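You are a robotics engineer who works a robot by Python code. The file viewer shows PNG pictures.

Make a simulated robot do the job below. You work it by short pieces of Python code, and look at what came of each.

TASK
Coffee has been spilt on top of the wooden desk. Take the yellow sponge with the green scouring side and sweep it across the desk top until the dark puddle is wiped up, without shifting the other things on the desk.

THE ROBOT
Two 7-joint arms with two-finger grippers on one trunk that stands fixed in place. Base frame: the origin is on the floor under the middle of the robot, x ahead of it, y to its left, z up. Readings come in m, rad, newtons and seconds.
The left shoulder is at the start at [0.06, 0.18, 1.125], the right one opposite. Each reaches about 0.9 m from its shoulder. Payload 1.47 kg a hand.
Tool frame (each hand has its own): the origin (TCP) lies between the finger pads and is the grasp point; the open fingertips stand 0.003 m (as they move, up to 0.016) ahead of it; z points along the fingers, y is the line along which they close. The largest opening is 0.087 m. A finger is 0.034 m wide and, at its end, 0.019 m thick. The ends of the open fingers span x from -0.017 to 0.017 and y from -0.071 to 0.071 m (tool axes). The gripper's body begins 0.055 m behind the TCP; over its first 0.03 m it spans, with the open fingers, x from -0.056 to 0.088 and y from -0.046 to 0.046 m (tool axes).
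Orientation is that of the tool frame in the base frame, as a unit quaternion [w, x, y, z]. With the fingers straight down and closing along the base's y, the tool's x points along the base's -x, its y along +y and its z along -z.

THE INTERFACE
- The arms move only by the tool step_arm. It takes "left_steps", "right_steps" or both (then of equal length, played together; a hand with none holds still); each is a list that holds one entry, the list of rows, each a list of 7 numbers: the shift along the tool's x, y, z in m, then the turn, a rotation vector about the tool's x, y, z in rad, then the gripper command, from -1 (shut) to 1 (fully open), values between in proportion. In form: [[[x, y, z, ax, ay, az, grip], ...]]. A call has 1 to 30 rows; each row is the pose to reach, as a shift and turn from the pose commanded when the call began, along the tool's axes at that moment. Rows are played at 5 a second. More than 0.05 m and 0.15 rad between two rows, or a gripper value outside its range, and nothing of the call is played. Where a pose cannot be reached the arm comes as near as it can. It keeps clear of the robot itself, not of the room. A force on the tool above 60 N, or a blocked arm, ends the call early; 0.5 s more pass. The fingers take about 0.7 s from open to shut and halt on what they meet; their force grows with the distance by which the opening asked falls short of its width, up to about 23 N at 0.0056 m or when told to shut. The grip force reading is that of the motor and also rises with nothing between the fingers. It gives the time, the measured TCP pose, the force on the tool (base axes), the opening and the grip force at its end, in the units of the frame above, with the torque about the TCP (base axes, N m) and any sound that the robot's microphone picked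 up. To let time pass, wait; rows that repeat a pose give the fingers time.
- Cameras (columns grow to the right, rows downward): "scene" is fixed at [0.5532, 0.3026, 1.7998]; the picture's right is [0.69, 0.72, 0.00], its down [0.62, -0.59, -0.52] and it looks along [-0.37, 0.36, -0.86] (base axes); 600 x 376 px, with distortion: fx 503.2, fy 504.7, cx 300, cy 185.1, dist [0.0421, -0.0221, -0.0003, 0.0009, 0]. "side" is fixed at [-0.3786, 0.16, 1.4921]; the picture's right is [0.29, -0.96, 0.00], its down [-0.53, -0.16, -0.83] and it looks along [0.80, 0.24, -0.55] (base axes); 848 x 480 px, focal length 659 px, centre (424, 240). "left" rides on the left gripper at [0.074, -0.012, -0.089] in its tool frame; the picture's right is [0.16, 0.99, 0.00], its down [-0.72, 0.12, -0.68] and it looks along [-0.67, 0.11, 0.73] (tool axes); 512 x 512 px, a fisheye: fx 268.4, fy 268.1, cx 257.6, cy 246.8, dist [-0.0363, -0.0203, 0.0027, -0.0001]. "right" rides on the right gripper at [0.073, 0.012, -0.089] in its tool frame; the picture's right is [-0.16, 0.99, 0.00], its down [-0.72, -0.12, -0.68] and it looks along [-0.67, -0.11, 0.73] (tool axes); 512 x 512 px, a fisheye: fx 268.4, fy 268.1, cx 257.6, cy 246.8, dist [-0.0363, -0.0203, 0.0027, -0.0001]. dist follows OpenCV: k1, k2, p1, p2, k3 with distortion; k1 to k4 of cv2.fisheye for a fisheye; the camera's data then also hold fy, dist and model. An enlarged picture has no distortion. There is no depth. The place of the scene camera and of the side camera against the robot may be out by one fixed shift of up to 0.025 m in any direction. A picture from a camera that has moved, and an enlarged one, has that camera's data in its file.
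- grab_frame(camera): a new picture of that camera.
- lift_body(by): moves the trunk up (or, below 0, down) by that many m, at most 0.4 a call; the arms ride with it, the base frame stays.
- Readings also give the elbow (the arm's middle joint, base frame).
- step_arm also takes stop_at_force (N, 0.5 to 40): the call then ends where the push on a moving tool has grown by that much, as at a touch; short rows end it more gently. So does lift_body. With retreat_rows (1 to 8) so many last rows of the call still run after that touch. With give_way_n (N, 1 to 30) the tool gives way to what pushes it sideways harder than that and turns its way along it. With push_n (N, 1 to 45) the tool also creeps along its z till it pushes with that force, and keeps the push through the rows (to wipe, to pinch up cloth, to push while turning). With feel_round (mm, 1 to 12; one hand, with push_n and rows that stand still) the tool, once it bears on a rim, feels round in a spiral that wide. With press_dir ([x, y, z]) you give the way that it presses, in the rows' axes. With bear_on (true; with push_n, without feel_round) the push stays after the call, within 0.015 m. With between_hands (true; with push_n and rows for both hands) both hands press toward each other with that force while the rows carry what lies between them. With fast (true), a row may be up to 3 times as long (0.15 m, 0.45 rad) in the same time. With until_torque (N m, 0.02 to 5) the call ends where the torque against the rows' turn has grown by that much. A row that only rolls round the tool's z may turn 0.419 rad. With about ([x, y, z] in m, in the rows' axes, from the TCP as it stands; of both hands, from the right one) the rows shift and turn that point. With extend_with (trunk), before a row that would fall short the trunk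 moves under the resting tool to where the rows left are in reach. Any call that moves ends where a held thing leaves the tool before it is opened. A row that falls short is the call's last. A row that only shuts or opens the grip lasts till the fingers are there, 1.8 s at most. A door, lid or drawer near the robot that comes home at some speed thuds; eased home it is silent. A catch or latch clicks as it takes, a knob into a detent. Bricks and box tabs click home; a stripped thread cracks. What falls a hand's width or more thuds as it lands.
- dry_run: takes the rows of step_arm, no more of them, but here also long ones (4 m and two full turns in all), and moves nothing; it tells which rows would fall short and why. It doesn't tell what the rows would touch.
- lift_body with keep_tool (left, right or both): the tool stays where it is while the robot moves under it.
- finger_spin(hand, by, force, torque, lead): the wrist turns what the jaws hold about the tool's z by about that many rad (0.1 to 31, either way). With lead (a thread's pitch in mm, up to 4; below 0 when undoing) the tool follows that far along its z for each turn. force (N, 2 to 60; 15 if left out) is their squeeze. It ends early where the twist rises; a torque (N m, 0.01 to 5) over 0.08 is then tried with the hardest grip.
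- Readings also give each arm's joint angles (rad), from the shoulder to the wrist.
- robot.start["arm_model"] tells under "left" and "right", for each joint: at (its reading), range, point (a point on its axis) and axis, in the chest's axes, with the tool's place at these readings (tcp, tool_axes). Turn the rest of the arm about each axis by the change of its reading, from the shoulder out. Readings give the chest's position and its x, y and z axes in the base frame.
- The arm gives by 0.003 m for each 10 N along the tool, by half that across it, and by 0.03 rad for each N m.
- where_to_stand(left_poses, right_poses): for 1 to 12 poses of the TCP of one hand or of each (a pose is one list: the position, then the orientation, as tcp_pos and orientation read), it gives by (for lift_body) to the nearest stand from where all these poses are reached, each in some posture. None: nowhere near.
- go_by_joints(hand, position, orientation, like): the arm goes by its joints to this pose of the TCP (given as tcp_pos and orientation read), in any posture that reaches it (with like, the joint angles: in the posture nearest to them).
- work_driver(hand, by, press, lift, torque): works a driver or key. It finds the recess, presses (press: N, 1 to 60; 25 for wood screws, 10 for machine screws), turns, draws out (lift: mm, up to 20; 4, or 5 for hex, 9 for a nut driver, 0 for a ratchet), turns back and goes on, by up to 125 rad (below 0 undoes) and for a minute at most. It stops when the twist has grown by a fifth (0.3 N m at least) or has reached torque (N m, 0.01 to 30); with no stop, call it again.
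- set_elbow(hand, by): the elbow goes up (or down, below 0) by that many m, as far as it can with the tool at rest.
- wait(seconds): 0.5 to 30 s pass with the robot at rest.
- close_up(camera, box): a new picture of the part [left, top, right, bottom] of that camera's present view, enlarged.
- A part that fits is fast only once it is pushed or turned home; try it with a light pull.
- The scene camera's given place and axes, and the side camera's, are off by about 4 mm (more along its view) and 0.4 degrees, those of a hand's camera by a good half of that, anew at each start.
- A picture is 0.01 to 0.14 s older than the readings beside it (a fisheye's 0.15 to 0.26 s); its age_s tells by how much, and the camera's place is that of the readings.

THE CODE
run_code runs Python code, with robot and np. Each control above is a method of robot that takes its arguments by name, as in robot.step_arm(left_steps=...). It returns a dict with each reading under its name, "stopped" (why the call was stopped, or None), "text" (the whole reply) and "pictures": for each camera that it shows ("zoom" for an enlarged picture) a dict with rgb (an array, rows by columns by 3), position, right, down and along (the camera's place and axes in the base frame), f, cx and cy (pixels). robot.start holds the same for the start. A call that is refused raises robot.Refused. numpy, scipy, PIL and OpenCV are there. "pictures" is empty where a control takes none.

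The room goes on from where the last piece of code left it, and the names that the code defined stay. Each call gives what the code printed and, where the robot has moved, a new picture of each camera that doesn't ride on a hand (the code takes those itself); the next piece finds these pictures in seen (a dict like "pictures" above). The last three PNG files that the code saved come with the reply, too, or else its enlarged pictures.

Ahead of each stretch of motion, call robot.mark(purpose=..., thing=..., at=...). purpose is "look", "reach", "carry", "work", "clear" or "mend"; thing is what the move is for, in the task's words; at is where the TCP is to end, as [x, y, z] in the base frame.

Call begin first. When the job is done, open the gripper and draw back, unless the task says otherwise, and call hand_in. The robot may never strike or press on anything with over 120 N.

Request:
begin()

```text
The code runs in /workdir/runs/start0.
time: 0.0
left_tcp_pos: [0.1874, 0.561, 1.1782]
left_orientation: [0.0, 0.0, 1.0, -0.001]
left_force: [0.1, -0.7, -0.8]
left_torque: [-0.04, 0.01, -0.02]
left_gripper_width: 0.0871
left_grip_force: 0.1
left_joint angles: [0.998, -0.202, -0.113, 1.89, -0.192, 1.141, -1.061]
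left_elbow: [0.0354, 0.2782, 1.4779]
right_tcp_pos: [0.3901, 0.0478, 1.0814]
right_orientation: [0.0, -0.001, 1.0, 0.0]
right_force: [0.2, -0.1, 0.4]
right_torque: [-0.01, 0.02, -0.01]
right_gripper_width: 0.0866
right_grip_force: 0.0
right_joint angles: [-0.614, 0.457, 0.073, 2.051, -0.389, 0.901, 0.969]
right_elbow: [0.2173, -0.1788, 1.4566]
trunk travel left (down, up): [-0.125, 0.105]
chest position: [0.0303, -0.0002, 1.1259]
chest axes: [[1.0, -0.0004, 0.0], [0.0004, 1.0, 0.0], [0.0, 0.0, 1.0]]
at 0 s; pictures: scene, side
```

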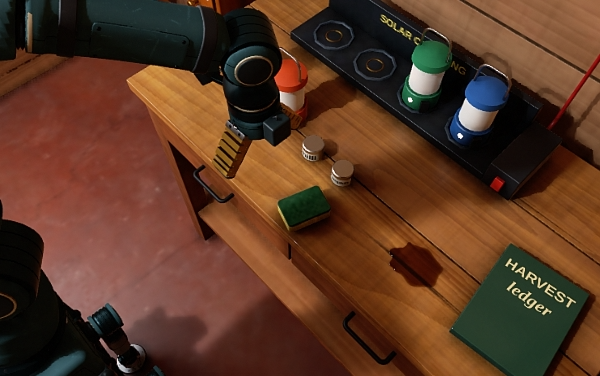

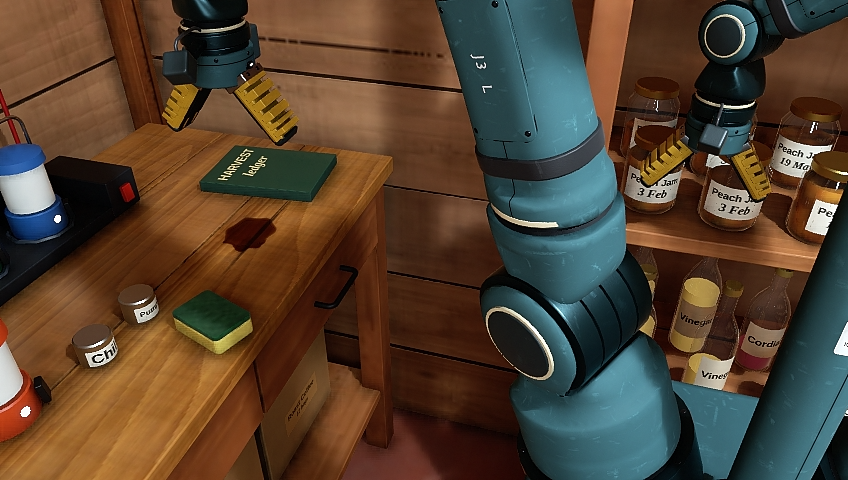

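```python
from PIL import Image
import cv2
print(robot.start.keys())
for k,p in robot.start['pictures'].items():
    print(k,{a:b for a,b in p.items() if a!='rgb'})
z1=robot.close_up(camera='scene',box=[250,120,470,310])['pictures']
z2=robot.close_up(camera='side',box=[110,190,330,380])['pictures']
l=robot.grab_frame(camera='left')['pictures']
print(z1.keys(), l.keys())
Image.fromarray(z1['zoom']['rgb']).save('z1.png');Image.fromarray(z2['zoom']['rgb']).save('z2.png');Image.fromarray(l['left']['rgb']).save('l.png')
for p in (z1['zoom'],z2['zoom'],l['left']): print({a:b for a,b in p.items() if a!='rgb'},p['rgb'].shape)
print(robot.start['arm_model']['left'])
```

```text
dict_keys(['stopped', 'text', 'time', 'left_tcp_pos', 'left_orientation', 'left_force', 'left_torque', 'left_gripper_width', 'left_grip_force', 'left_joint angles', 'left_elbow', 'right_tcp_pos', 'right_orientation', 'right_force', 'right_torque', 'right_gripper_width', 'right_grip_force', 'right_joint angles', 'right_elbow', 'trunk travel left (down, up)', 'chest position', 'chest axes', 'pictures', 'arm_model'])
scene {'position': array([0.5532, 0.3026, 1.7998]), 'right': array([0.695, 0.719, 0.   ]), 'down': array([ 0.6155, -0.595 , -0.5169]), 'along': array([-0.3716,  0.3592, -0.8561]), 'f': 503.2, 'cx': 300.0, 'cy': 185.1, 'fy': 504.7, 'dist': array([ 0.0421, -0.0221, -0.0003,  0.0009,  0.    ]), 'model': 'radial', 'age_s': 0.131}
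right {'position': array([0.3167, 0.0588, 1.1699]), 'right': array([ 1.583e-01,  9.874e-01, -8.000e-04]), 'down': array([ 0.7239, -0.1155,  0.6801]), 'along': array([ 0.6715, -0.1083, -0.7331]), 'f': 268.4, 'cx': 257.6, 'cy': 246.8, 'fy': 268.1, 'dist': array([-0.0363, -0.0203,  0.0027, -0.0001]), 'model': 'fisheye', 'age_s': 0.176}
left {'position': array([0.1124, 0.5484, 1.2668]), 'right': array([-1.577e-01,  9.875e-01,  9.000e-04]), 'down': array([0.7253, 0.1152, 0.6787]), 'along': array([ 0.6701,  0.1077, -0.7344]), 'f': 268.4, 'cx': 257.6, 'cy': 246.8, 'fy': 268.1, 'dist': array([-0.0363, -0.0203,  0.0027, -0.0001]), 'model': 'fisheye', 'age_s': 0.208}
side {'position': array([-0.3786,  0.16  ,  1.4921]), 'right': array([ 0.291 , -0.9567,  0.    ]), 'down': array([-0.5308, -0.1615, -0.832 ]), 'along': array([ 0.796 ,  0.2421, -0.5548]), 'f': 659.4, 'cx': 424.0, 'cy': 240.0, 'age_s': 0.115}
dict_keys(['zoom']) dict_keys(['left'])
{'position': array([0.5532, 0.3026, 1.7998]), 'right': array([0.695, 0.719, 0.   ]), 'down': array([ 0.6155, -0.595 , -0.5169]), 'along': array([-0.3716,  0.3592, -0.8561]), 'f': 1002.5, 'cx': 181.3, 'cy': 129.0, 'age_s': 0.131} (377, 600, 3)
{'position': array([-0.3786,  0.16  ,  1.4921]), 'right': array([ 0.291 , -0.9567,  0.    ]), 'down': array([-0.5308, -0.1615, -0.832 ]), 'along': array([ 0.796 ,  0.2421, -0.5548]), 'f': 1665.8, 'cx': 939.4, 'cy': 126.3, 'age_s': 0.115} (480, 848, 3)
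{'position': array([0.1124, 0.5484, 1.2668]), 'right': array([-1.577e-01,  9.875e-01,  9.000e-04]), 'down': array([0.7253, 0.1152, 0.6787]), 'along': array([ 0.6701,  0.1077, -0.7344]), 'f': 268.4, 'cx': 257.6, 'cy': 246.8, 'fy': 268.1, 'dist': array([-0.0363, -0.0203,  0.0027, -0.0001]), 'model': 'fisheye', 'age_s': 0.208} (512, 512, 3)
{'at': [0.99885, -0.20211, -0.11397, 1.89037, -0.19234, 1.14197, -1.06133], 'range': [[-2.25147, 2.25147], [-1.46608, 2.05949], [-2.56563, 2.56563], [0.03491, 2.56563], [-2.86234, 2.86234], [-2.00713, 2.00713], [-3.00197, 3.00197]], 'point': [[0.03, 0.1229, -0.1556], [0.03, 0.1797, 0.0], [0.0181, 0.1991, 0.1068], [0.0066, 0.2778, 0.3518], [0.0555, 0.3801, 0.3405], [0.1569, 0.5615, 0.2455], [0.1569, 0.5615, 0.1755]], 'axis': [[0.0, 0.3429, 0.9394], [-0.8408, 0.5085, -0.1856], [0.1087, -0.1773, -0.9781], [-0.8957, 0.4093, -0.1737], [-0.4435, -0.794, 0.4158], [-0.873, 0.4877, 0.0], [0.0, 0.0, 1.0]], 'slides': [False, False, False, False, False, False, False], 'tcp': [0.1569, 0.5615, 0.0531], 'tool_axes': [[-1.0, -0.0001, 0.0], [-0.0001, 1.0, 0.0], [0.0, 0.0, -1.0]]}
at 0 s; pictures: z1.png, z2.png, l.png
```

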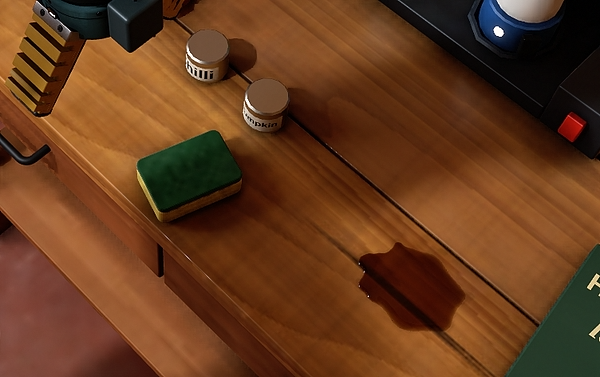

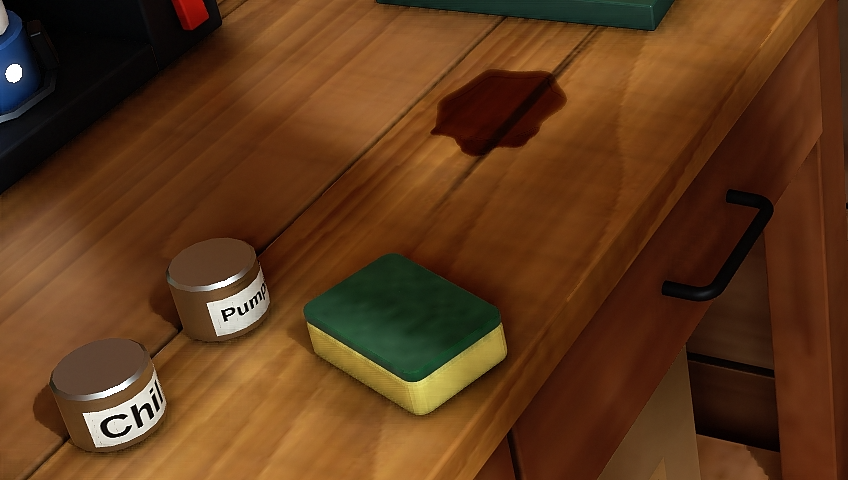

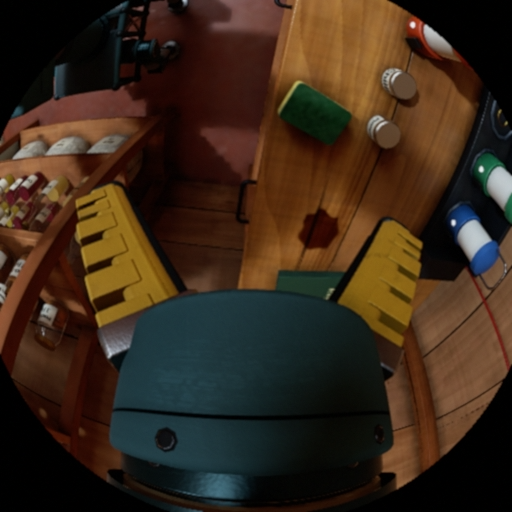

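```python
A=robot.close_up(camera='scene',box=[255,175,355,238])['pictures']['zoom']
B=robot.close_up(camera='side',box=[143,280,283,360])['pictures']['zoom']
C=robot.close_up(camera='left',box=[265,62,365,162])['pictures']['zoom']
for n,p in zip('ABC',(A,B,C)):
    Image.fromarray(p['rgb']).save(n+'.png');print({a:b for a,b in p.items() if a!='rgb'},p['rgb'].shape)
```

```text
{'position': array([0.5532, 0.3026, 1.7998]), 'right': array([0.695, 0.719, 0.   ]), 'down': array([ 0.6155, -0.595 , -0.5169]), 'along': array([-0.3716,  0.3592, -0.8561]), 'f': 3018.0, 'cx': 270.1, 'cy': 60.4, 'age_s': 0.131} (377, 600, 3)
{'position': array([-0.3786,  0.16  ,  1.4921]), 'right': array([ 0.291 , -0.9567,  0.    ]), 'down': array([-0.5308, -0.1615, -0.832 ]), 'along': array([ 0.796 ,  0.2421, -0.5548]), 'f': 3956.4, 'cx': 1690.0, 'cy': -240.0, 'age_s': 0.115} (480, 848, 3)
{'position': array([0.1124, 0.5484, 1.2668]), 'right': array([-1.577e-01,  9.875e-01,  9.000e-04]), 'down': array([0.7253, 0.1152, 0.6787]), 'along': array([ 0.6701,  0.1077, -0.7344]), 'f': 844.8, 'cx': 14.5, 'cy': 789.6, 'age_s': 0.208} (512, 512, 3)
at 0 s; pictures: A.png, B.png, C.png
```

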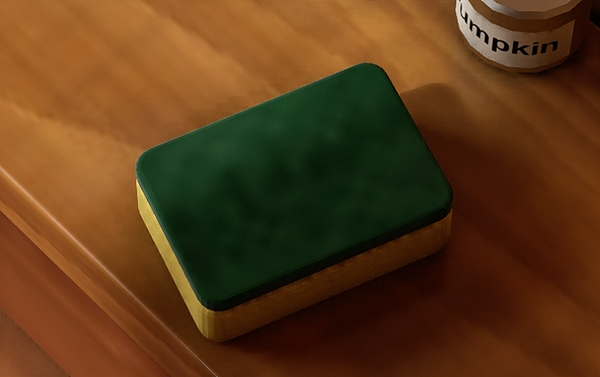

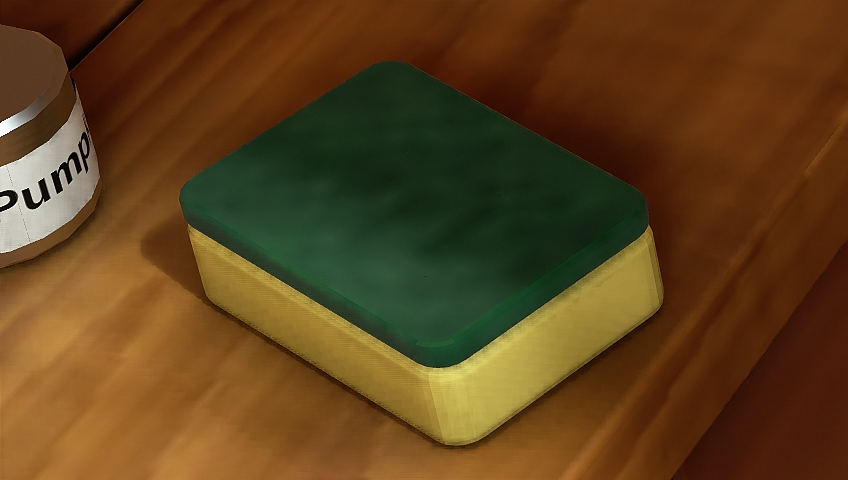

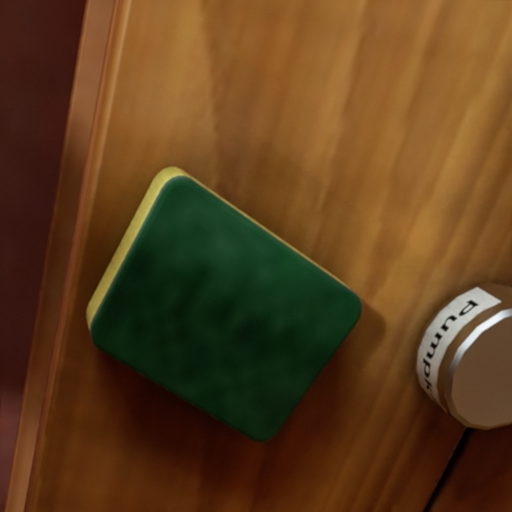

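```python
def ray(p,u,v):
    if 'dist' in p:
        K=np.array([[p['f'],0,p['cx']],[0,p['fy'],p['cy']],[0,0,1]])
        pt=np.array([[[u,v]]],float)
        x,y=(cv2.fisheye.undistortPoints(pt,K,p['dist']) if p['model']=='fisheye' else cv2.undistortPoints(pt,K,p['dist']))[0,0]
    else:
        x=(u-p['cx'])/p['f'];y=(v-p['cy'])/p['f']
    d=p['along']+x*p['right']+y*p['down']
    return np.array(p['position']),d/np.linalg.norm(d)
def tri(rs):
    M=np.zeros((3,3));b=np.zeros(3)
    for o,d in rs:
        P=np.eye(3)-np.outer(d,d);M+=P;b+=P@o
    x=np.linalg.solve(M,b)
    return x,[round(float(np.linalg.norm(np.cross(x-o,d))),4) for o,d in rs]
def onz(p,u,v,z,sh=np.zeros(3)):
    o,d=ray(p,u,v);o=o+sh;return o+d*(z-o[2])/d[2]
np.set_printoptions(precision=4,suppress=True)
a=[(131,157),(376,56),(459,204),(209,309)]
b=[(440,357),(170,192),(388,53),(657,197)]
c=[(174,170),(367,301),(264,447),(85,337)]
for i in range(4):
    print(tri([ray(A,*a[i]),ray(B,*b[i])]),tri([ray(A,*a[i]),ray(C,*c[i])]),tri([ray(C,*c[i]),ray(B,*b[i])]))
Z1=z1['zoom'];Z2=z2['zoom'];L0=l['left']
print('puddle tip',tri([ray(Z1,397,242),ray(Z2,431,133)]))
```

```text
(array([0.1609, 0.6138, 0.9043]), [0.0038, 0.0038]) (array([0.1482, 0.6195, 0.8824]), [0.0059, 0.0059]) (array([0.146 , 0.6037, 0.9173]), [0.005, 0.005])
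(array([0.1909, 0.7019, 0.9056]), [0.0033, 0.0033]) (array([0.1775, 0.7124, 0.8754]), [0.0061, 0.0061]) (array([0.1699, 0.6827, 0.9257]), [0.0032, 0.0032])
(array([0.2508, 0.6817, 0.9055]), [0.0025, 0.0025]) (array([0.2405, 0.6901, 0.878 ]), [0.0055, 0.0055]) (array([0.2257, 0.6637, 0.9266]), [0.0042, 0.0042])
(array([0.2213, 0.5934, 0.906 ]), [0.0032, 0.0032]) (array([0.209 , 0.5992, 0.8804]), [0.0059, 0.0059]) (array([0.2012, 0.5837, 0.9208]), [0.0066, 0.0066])
puddle tip (array([0.3998, 0.7514, 0.8764]), [0.0023, 0.0023])
at 0 s; pictures: none, as the robot has not moved
```

```python
D=robot.close_up(camera='scene',box=[365,232,465,295])['pictures']['zoom']
E=robot.close_up(camera='side',box=[180,195,320,275])['pictures']['zoom']
F=robot.close_up(camera='left',box=[275,185,365,275])['pictures']['zoom']
for n,p in zip('DEF',(D,E,F)):
    Image.fromarray(p['rgb']).save(n+'.png')
```

```text
at 0 s; pictures: D.png, E.png, F.png
```

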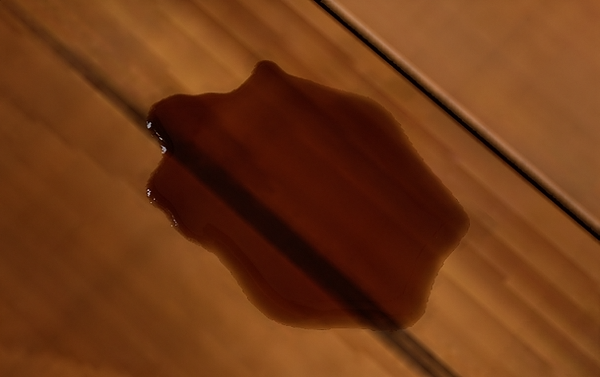

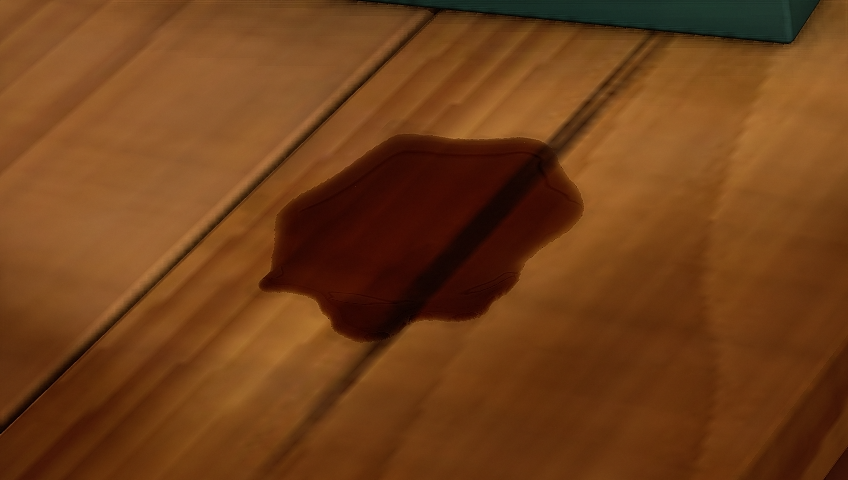

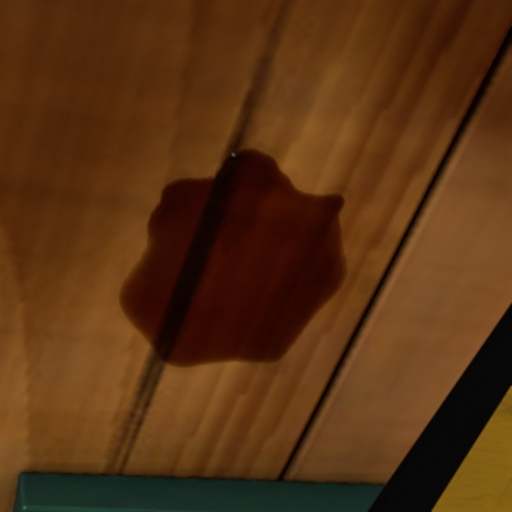

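```python
from scipy.optimize import least_squares
from scipy.spatial.transform import Rotation as Rot
obs=[[(A,a[i]),(B,b[i]),(C,c[i])] for i in range(4)]
obs+=[[(D,(265,61)),(E,(260,287)),(F,(342,197))],
      [(D,(381,330)),(E,(551,150)),(F,(160,357))],
      [(D,(469,224)),(E,(399,134)),(F,(277,360))]]
def proj(p,X,sh=np.zeros(3),rv=np.zeros(3)):
    d=Rot.from_rotvec(rv).inv().apply(np.array(X)-p['position']-sh)
    x,y,z=d@p['right'],d@p['down'],d@p['along']
    if 'dist' in p:
        K=np.array([[p['f'],0,p['cx']],[0,p['fy'],p['cy']],[0,0,1]])
        P=np.array([[[x,y,z]]])
        fn=cv2.fisheye.projectPoints if p['model']=='fisheye' else cv2.projectPoints
        return fn(P,np.zeros(3),np.zeros(3),K,p['dist'])[0][0,0]
    return np.array([p['cx']+p['f']*x/z,p['cy']+p['f']*y/z])
X0=np.array([tri([ray(p,*uv) for p,uv in o[:2]])[0] for o in obs]);print(X0)
def res(v):
    sh=v[:3];ds=v[3:12].reshape(3,3);rv=v[12:21].reshape(3,3);X=v[21:].reshape(-1,3);r=[]
    for o,x in zip(obs,X):
        for j,(p,uv) in enumerate(o):
            r+=list((proj(p,x,ds[j]+(sh if j<2 else 0),rv[j])-uv)/3)
    r+=list(sh/0.015)+list((ds/np.array([[.003],[.003],[.0015]])).ravel())+list((rv/np.array([[.005],[.005],[.003]])).ravel())
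    return np.array(r)
s=least_squares(res,np.r_[np.zeros(21),X0.ravel()])
print(s.cost,s.x[:3],s.x[3:21].reshape(-1,3));print(s.x[21:].reshape(-1,3))
cov=np.linalg.inv(s.jac.T@s.jac);print(np.sqrt(np.diag(cov))[[0,1,2,21,22,23]])
G=robot.close_up(camera='side',box=[140,50,320,152])['pictures']['zoom']
H=robot.close_up(camera='scene',box=[180,100,320,188])['pictures']['zoom']
I=robot.close_up(camera='side',box=[620,110,800,212])['pictures']['zoom']
for n,p,t in zip('GHI',(G,H,I),('left','left','right')):
    im=p['rgb'].copy();T=np.array(robot.start[t+'_tcp_pos'])
    for sx in(-.017,.017):
        for sy in(-.0435,.0435):
            for shv,col in((np.zeros(3),(255,0,0)),(s.x[:3],(0,255,0))):
                u=proj(p,T+[sx,sy,-.003],shv);cv2.circle(im,(int(u[0]),int(u[1])),3,col,-1)
    Image.fromarray(im).save(n+'.png')
```

```text
[[0.1609 0.6138 0.9043]
 [0.1909 0.7019 0.9056]
 [0.2508 0.6817 0.9055]
 [0.2213 0.5934 0.906 ]
 [0.4003 0.7521 0.8757]
 [0.4859 0.7059 0.8777]
 [0.4832 0.7551 0.8761]]
4.4592696812989825 [-0.014   0.0005 -0.0141] [[ 0.0001 -0.001  -0.0003]
 [-0.0006  0.001  -0.0003]
 [ 0.0001 -0.      0.0001]
 [-0.002  -0.0028  0.006 ]
 [ 0.0008  0.0031 -0.0004]
 [-0.0001 -0.     -0.0008]]
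[[0.1458 0.6128 0.8868]
 [0.175  0.7008 0.8886]
 [0.2355 0.6811 0.8882]
 [0.2059 0.5926 0.8884]
 [0.3851 0.7521 0.8579]
 [0.4713 0.7069 0.8593]
 [0.4682 0.7559 0.8577]]
[0.0044 0.0048 0.0058 0.002  0.0021 0.0037]
at 0 s; pictures: G.png, H.png, I.png
```

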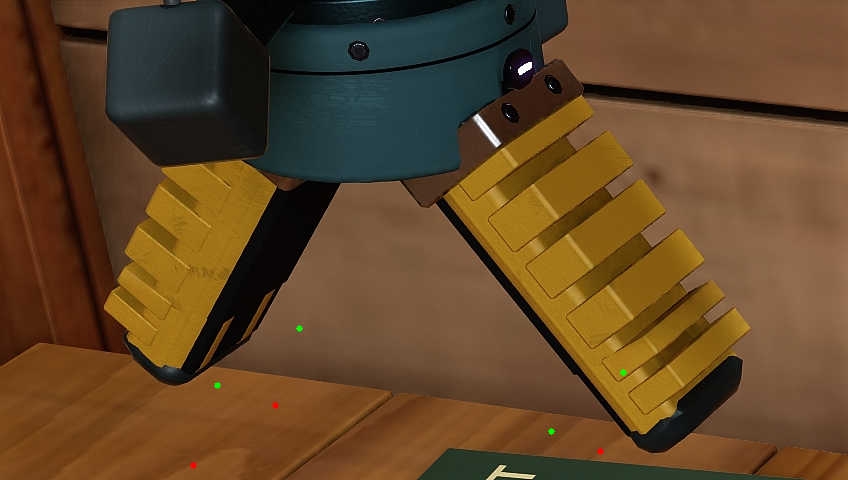

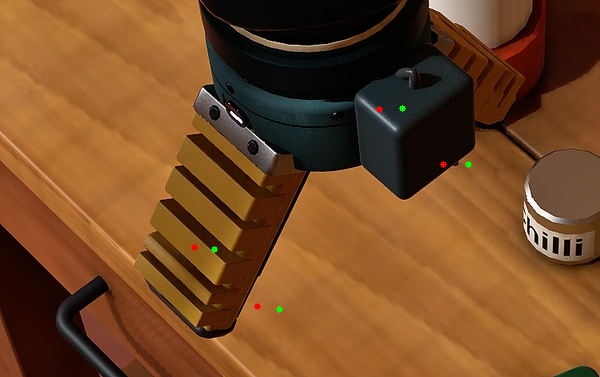

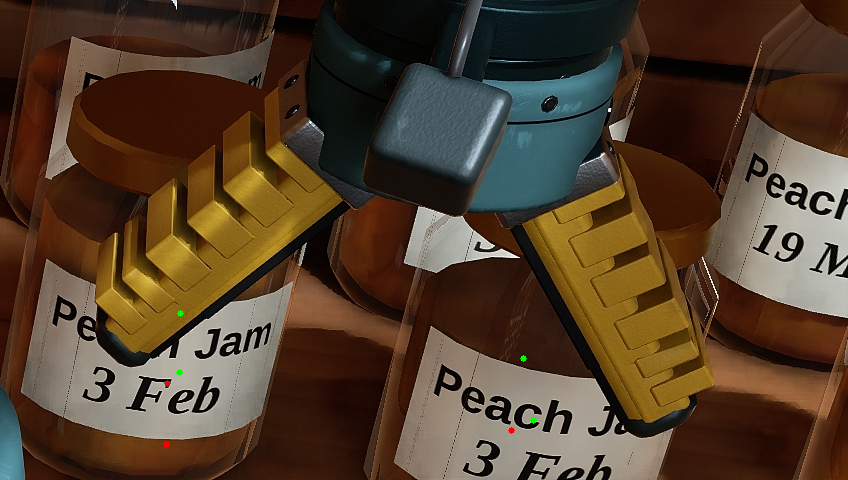

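```python
SH=s.x[:3];DS=s.x[3:12].reshape(3,3);RV=s.x[12:21].reshape(3,3)
def fix(p,j):
    q=dict(p);R=Rot.from_rotvec(RV[j])
    q['position']=np.array(p['position'])+DS[j]+SH
    for k in('right','down','along'):q[k]=R.apply(np.array(p[k]))
    return q
def projN(p,X):
    d=X-p['position'];P=np.stack([d@p['right'],d@p['down'],d@p['along']],-1)
    if 'dist' in p:
        K=np.array([[p['f'],0,p['cx']],[0,p['fy'],p['cy']],[0,0,1]])
        fn=cv2.fisheye.projectPoints if p['model']=='fisheye' else cv2.projectPoints
        return fn(P.reshape(-1,1,3),np.zeros(3),np.zeros(3),K,np.array(p['dist']))[0].reshape(-1,2)
    return np.stack([p['cx']+p['f']*P[:,0]/P[:,2],p['cy']+p['f']*P[:,1]/P[:,2]],-1)
def top(p,x0,x1,y0,y1,z,res=0.001,grid=0.05):
    xs=np.arange(x0,x1,res);ys=np.arange(y1,y0,-res)
    XX,YY=np.meshgrid(xs,ys);uv=projN(p,np.stack([XX.ravel(),YY.ravel(),np.full(XX.size,z)],-1)).reshape(*XX.shape,2).astype(np.float32)
    im=cv2.remap(p['rgb'],uv[...,0],uv[...,1],cv2.INTER_LINEAR)
    if grid:
        for x in np.arange(np.ceil(x0/grid)*grid,x1,grid):
            u=int(round((x-x0)/res));im[::4,u]=255;cv2.putText(im,'%.2f'%x,(u+2,12),0,.35,(255,255,255))
        for y in np.arange(np.ceil(y0/grid)*grid,y1,grid):
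            v=min(int(round((y1-y)/res)),im.shape[0]-1);im[v,::4]=255;cv2.putText(im,'%.2f'%y,(2,v-2),0,.35,(255,255,255))
    return im
Image.fromarray(top(fix(robot.start['pictures']['scene'],0),-.15,.75,.5,1.05,.858)).save('top.png')
def Rq(q):return Rot.from_quat([q[1],q[2],q[3],q[0]])
def Rdown(yaw):return Rot.from_euler('z',yaw)*Rq([0,0,1,0])
cmdP=np.array(robot.start['left_tcp_pos']);cmdR=Rq(robot.start['left_orientation'])
def rows_for(poses):
    return [[*map(float,cmdR.inv().apply(np.array(P)-cmdP)),*map(float,(cmdR.inv()*R).as_rotvec()),float(g)] for P,R,g in poses]
def quat(R):
    q=R.as_quat();return [q[3],q[0],q[1],q[2]]
yaw=np.radians(71.6)
ps=[([.1905,.6468,.97],Rdown(yaw),1),([.1905,.6468,.877],Rdown(yaw),1),([.1905,.6468,.92],Rdown(yaw),1),([.33,.70,.877],Rdown(np.pi/2),1),([.48,.70,.877],Rdown(np.pi/2),1),([.48,.75,.877],Rdown(np.pi/2),1),([.33,.75,.877],Rdown(np.pi/2),1)]
print(robot.dry_run(left_steps=[rows_for(ps)])['text'])
```

```text
left hand would fall short: row 6 (row 6: the arm is stretched; short by 0.008 m and 0.0 rad; another posture of the arm reaches the last pose; with extend_with the robot looks for a place from which the rows are in reach)
at 0 s; pictures: scene, side, top.png
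```

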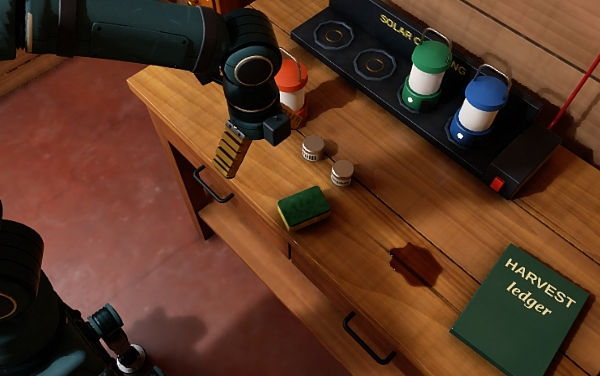

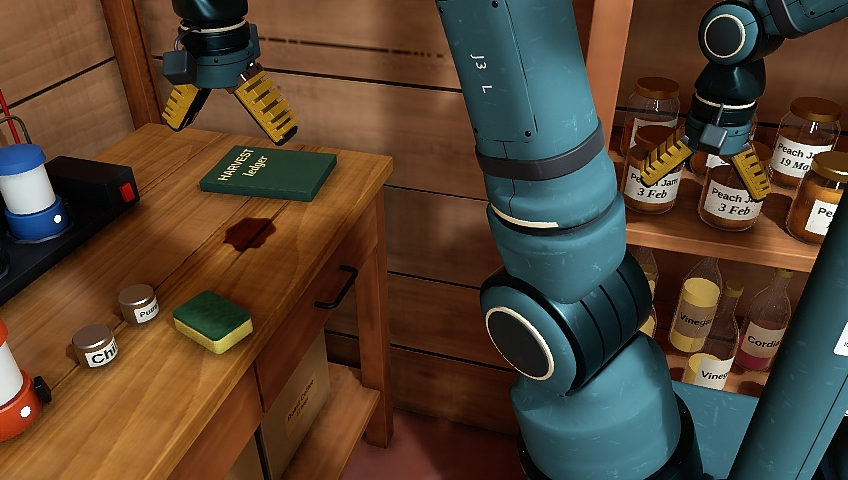

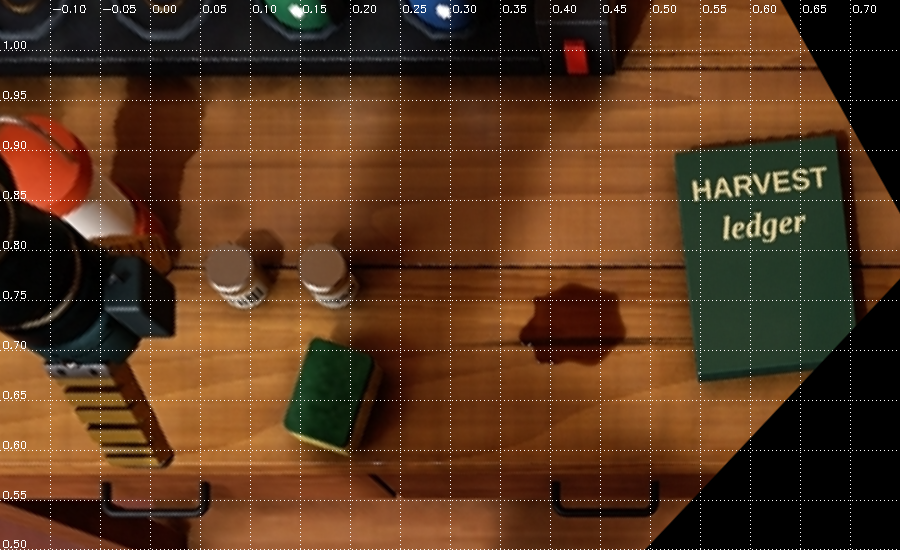

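```python
def ss(t):return t*t*(3-2*t)
def line(P0,R0,P1,R1,n,g0,g1=None):
    g1=g0 if g1 is None else g1
    rv=(R0.inv()*R1).as_rotvec()
    return [(np.array(P0)+(np.array(P1)-P0)*ss(k/n),R0*Rot.from_rotvec(rv*ss(k/n)),g0+(g1-g0)*ss(k/n)) for k in range(1,n+1)]
def play(poses,**kw):
    global cmdP,cmdR,last
    last=robot.step_arm(left_steps=[rows_for(poses)],**kw)
    if last['stopped'] or 'push_n' in kw:
        cmdP=np.array(last['left_tcp_pos']);cmdR=Rq(last['left_orientation']) if last['stopped'] else poses[-1][1]
    else:
        cmdP=np.array(poses[-1][0]);cmdR=poses[-1][1]
    print('\n'.join(x for x in last['text'].split('\n') if not x.startswith(('right_','chest axes'))))
    return last
robot.mark(purpose='reach',thing='yellow sponge with the green scouring side',at=[.1905,.6468,.877])
play(line(cmdP,cmdR,[.1905,.6468,.945],Rdown(yaw),14,1))
L1=robot.grab_frame(camera='left')['pictures']['left']
Xs=s.x[21:].reshape(-1,3)
im=L1['rgb'].copy()
uv=projN(L1,Xs[:4]);print(uv)
for u in uv:cv2.circle(im,(int(round(u[0])),int(round(u[1]))),2,(255,0,0),-1)
Image.fromarray(im).resize((1024,1024),Image.BICUBIC).save('L1.png')
```

```text
time: 3.2
left_tcp_pos: [0.1908, 0.6473, 0.9461]
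left_orientation: [-0.001, -0.586, 0.81, 0.001]
left_force: [0.4, -0.1, -1.4]
left_torque: [0.03, 0.0, 0.02]
left_gripper_width: 0.0871
left_grip_force: 0.0
left_joint angles: [1.07, 0.347, -0.258, 1.833, -0.01, 0.632, -0.04]
left_elbow: [0.1316, 0.4284, 1.3862]
left joints allow a turn about the tool's z of: [3.84, -3.84]
trunk travel left (down, up): [-0.125, 0.105]
chest position: [0.0304, -0.0003, 1.1259]
[[326.347  109.439 ]
 [290.39   235.3036]
 [201.5285 224.5766]
 [211.9735  90.8483]]
at 3 s; pictures: scene, side, L1.png
```

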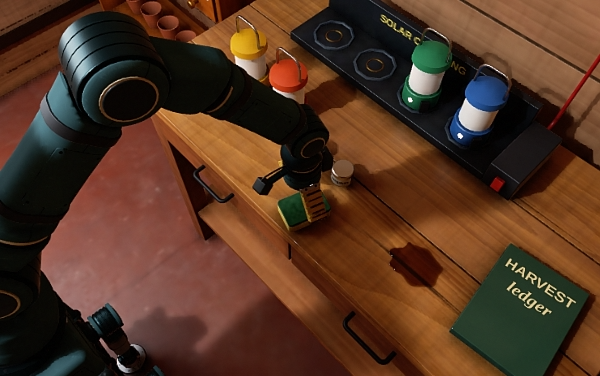

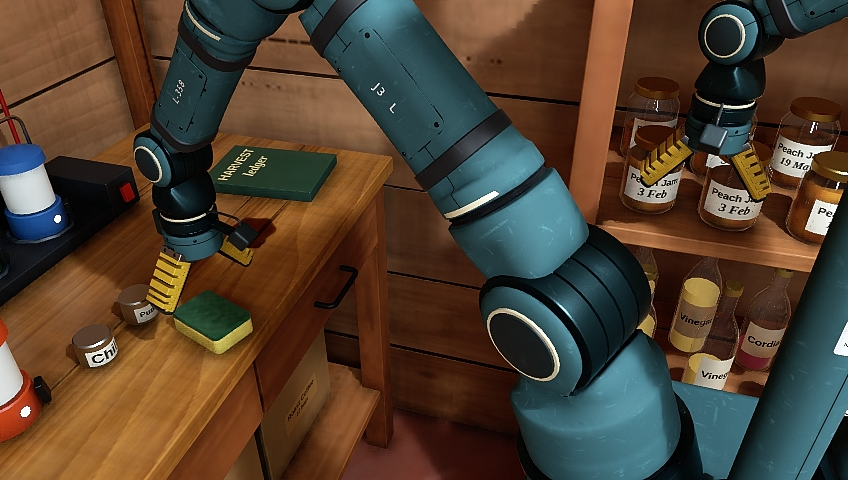

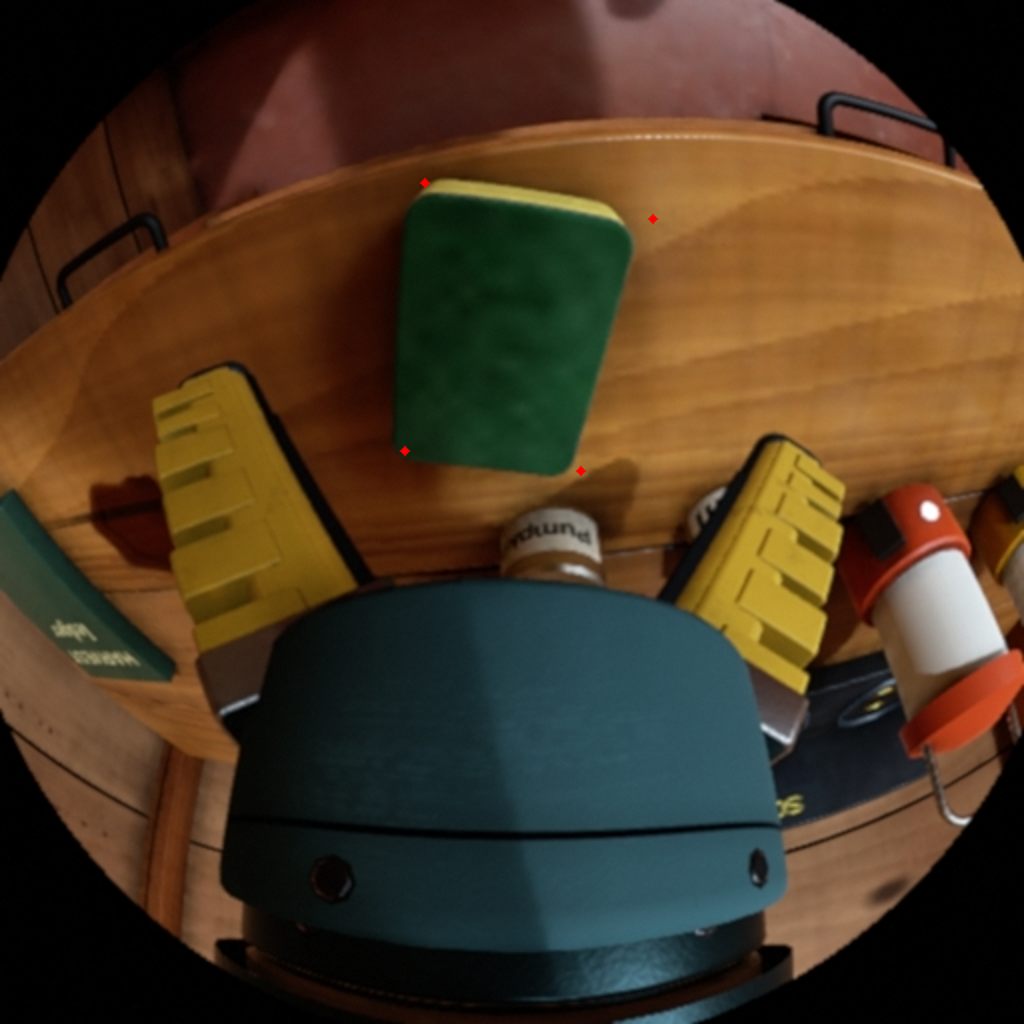

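```python
d4=[(638,228),(569,479),(392,459),(408,192)]
obs2=[[(p,uv,j) for j,(p,uv) in enumerate(o)] for o in obs]
for i in range(4):obs2[i].append((L1,(d4[i][0]/2-.25,d4[i][1]/2-.25),2))
def res2(v):
    sh=v[:3];ds=v[3:12].reshape(3,3);rv=v[12:21].reshape(3,3);X=v[21:].reshape(-1,3);r=[]
    for o,x in zip(obs2,X):
        for p,uv,j in o:
            if j<2:r+=list((proj(p,x,ds[j]+sh,rv[j])-uv)/3)
            else:
                M=np.stack([p['right'],p['down'],p['along']],1)
                r+=list((proj(p,x,M@ds[j],M@rv[j])-uv)/(1 if p is L1 else 3))
    r+=list(sh/0.015)+list((ds/np.array([[.003],[.003],[.0015]])).ravel())+list((rv/np.array([[.005],[.005],[.003]])).ravel())
    return np.array(r)
s2=least_squares(res2,s.x);print(s2.cost,s2.x[:21].reshape(-1,3));Xs=s2.x[21:].reshape(-1,3);print(Xs,Xs[:4].mean(0))
lg=(Xs[1]-Xs[0]+Xs[2]-Xs[3])/2;sd=(Xs[3]-Xs[0]+Xs[2]-Xs[1])/2
print(np.linalg.norm(lg),np.degrees(np.arctan2(lg[1],lg[0])),np.linalg.norm(sd),np.degrees(np.arctan2(sd[1],sd[0])))
SH=s2.x[:3];DS=s2.x[3:12].reshape(3,3);RV=s2.x[12:21].reshape(3,3)
```

```text
8.086426821103014 [[-0.0121  0.0044 -0.0127]
 [-0.0001 -0.0009 -0.0004]
 [-0.0004  0.0011 -0.0001]
 [ 0.0028  0.0011  0.0008]
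 [-0.0018 -0.0027  0.0061]
 [ 0.0012  0.0032 -0.0003]
 [-0.0033  0.0013  0.0025]]
[[0.1477 0.617  0.8886]
 [0.1769 0.7048 0.8906]
 [0.2373 0.6851 0.8904]
 [0.2075 0.5965 0.8905]
 [0.3867 0.7561 0.8599]
 [0.4729 0.7109 0.8613]
 [0.4698 0.7599 0.8597]] [0.1924 0.6508 0.89  ]
0.0929835836921289 71.54917132950146 0.06336899471064542 -18.43537104258312
at 3 s; pictures: none, as the robot has not moved
```

```python
GP=np.array([.1925,.6503,.8795])
robot.mark(purpose='reach',thing='yellow sponge with the green scouring side',at=GP.tolist())
play(line(cmdP,cmdR,GP,Rdown(yaw),6,1)+[(GP,Rdown(yaw),-1)])
L2=robot.grab_frame(camera='left')['pictures']['left']
Image.fromarray(L2['rgb']).resize((1024,1024),Image.BICUBIC).save('L2.png')
Image.fromarray(robot.close_up(camera='side',box=[123,255,303,360])['pictures']['zoom']['rgb']).save('s.png')
Image.fromarray(robot.close_up(camera='scene',box=[250,170,370,245])['pictures']['zoom']['rgb']).save('c.png')
```

```text
time: 7.0
left_tcp_pos: [0.1921, 0.651, 0.8795]
left_orientation: [0.001, -0.585, 0.811, 0.001]
left_force: [-0.5, -0.3, 0.1]
left_torque: [-0.01, -0.03, 0.02]
left_gripper_width: 0.0254
left_grip_force: 18.0
left_joint angles: [1.11, 0.492, -0.234, 1.808, 0.035, 0.513, -0.075]
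left_elbow: [0.1425, 0.4613, 1.3467]
left joints allow a turn about the tool's z of: [3.84, -3.84]
trunk travel left (down, up): [-0.125, 0.105]
chest position: [0.0303, -0.0002, 1.1259]
at 7 s; pictures: scene, side, L2.png, s.png, c.png
```

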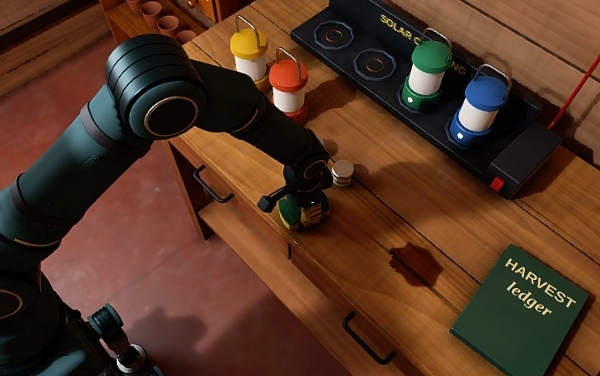

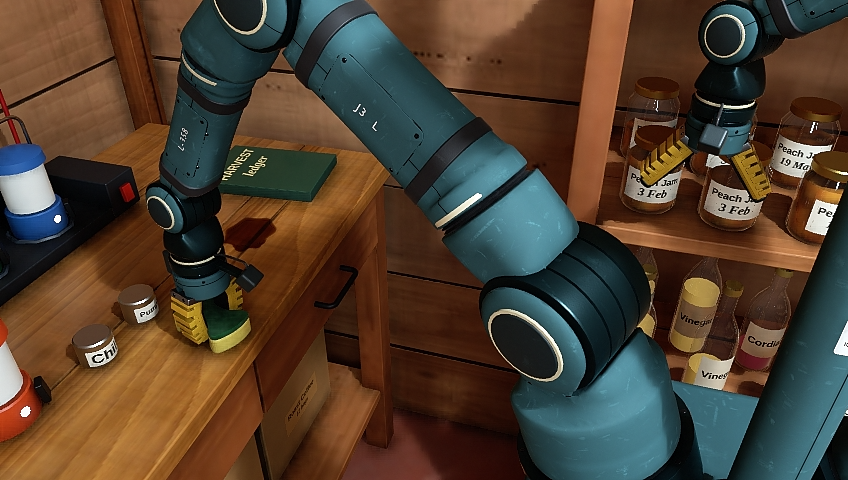

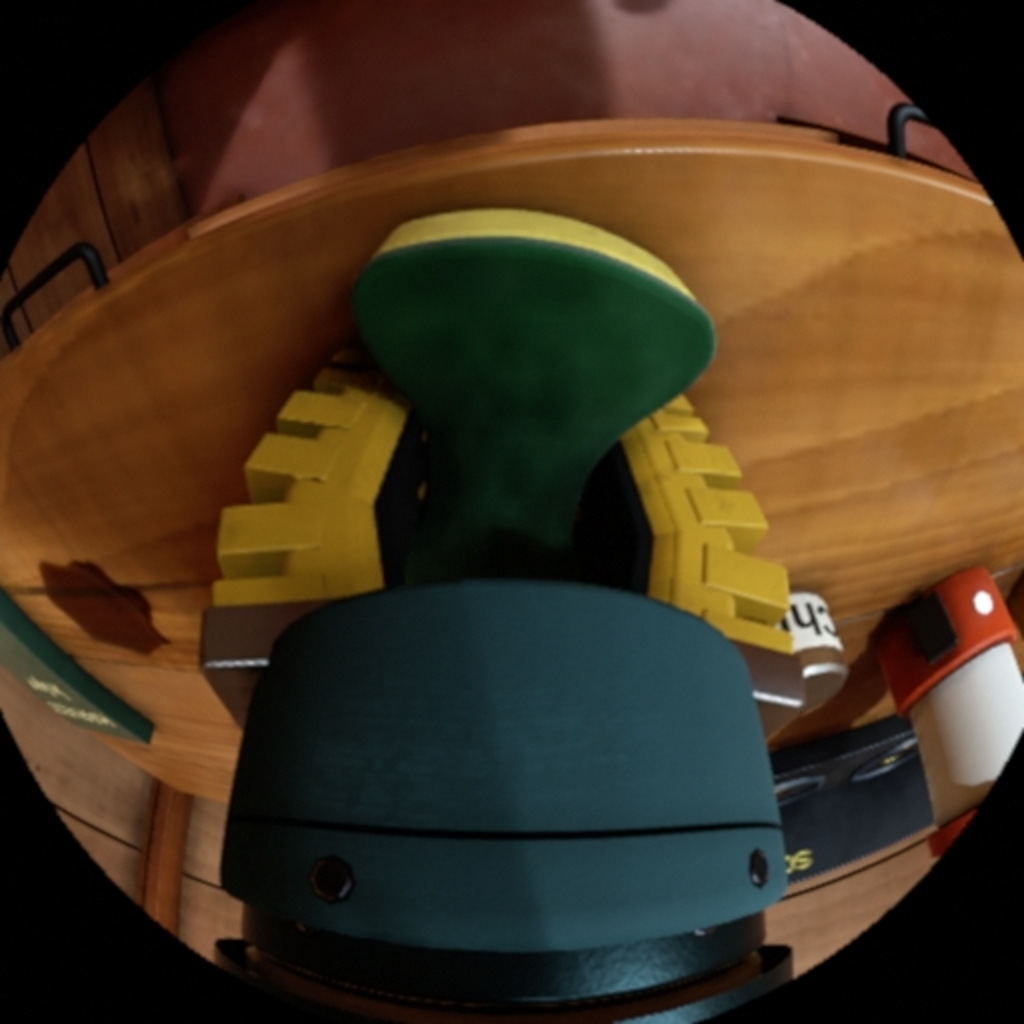

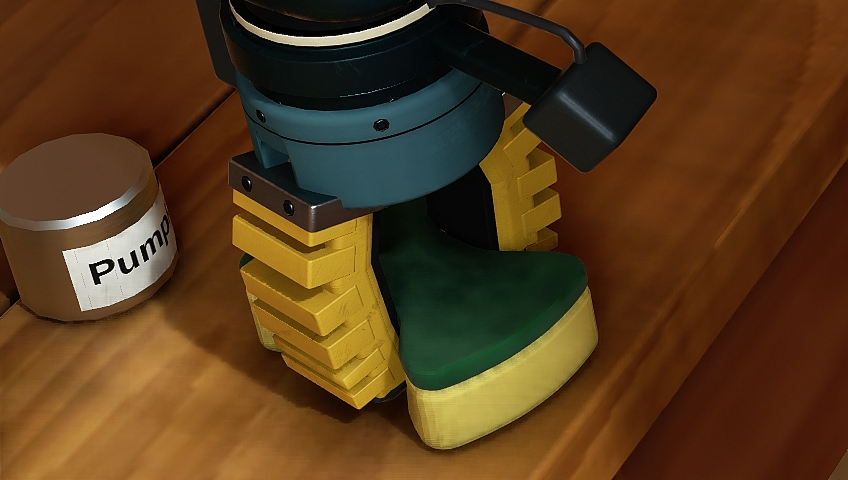

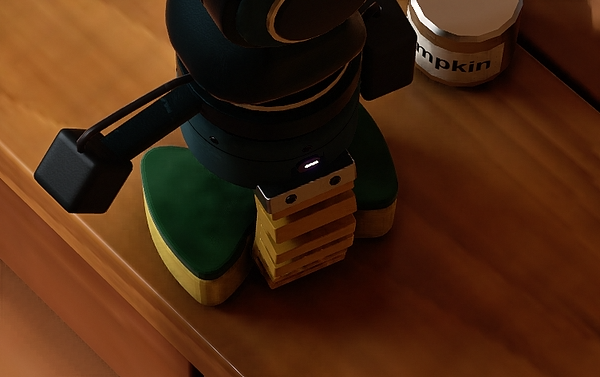

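```python
g=0.0
play([(GP,Rdown(yaw),g)])
L2=robot.grab_frame(camera='left')['pictures']['left']
Image.fromarray(L2['rgb']).resize((1024,1024),Image.BICUBIC).save('L2.png')
S3=robot.close_up(camera='side',box=[143,280,283,360])['pictures']['zoom'];C3=robot.close_up(camera='scene',box=[255,175,355,238])['pictures']['zoom']
Image.fromarray(S3['rgb']).save('s.png');Image.fromarray(C3['rgb']).save('c.png')
```

```text
time: 8.1
left_tcp_pos: [0.1921, 0.651, 0.88]
left_orientation: [0.002, -0.585, 0.811, 0.002]
left_force: [0.0, 0.5, 0.0]
left_mean force: [-0.06, 0.11, 0.59]
left_torque: [-0.02, 0.03, 0.04]
left_gripper_width: 0.0451
left_grip_force: 11.0
left_joint angles: [1.11, 0.49, -0.234, 1.808, 0.035, 0.513, -0.075]
left_elbow: [0.1425, 0.4613, 1.3467]
left joints allow a turn about the tool's z of: [3.84, -3.84]
trunk travel left (down, up): [-0.125, 0.105]
chest position: [0.0303, -0.0002, 1.1259]
at 8 s; pictures: scene, side, L2.png, s.png, c.png
```

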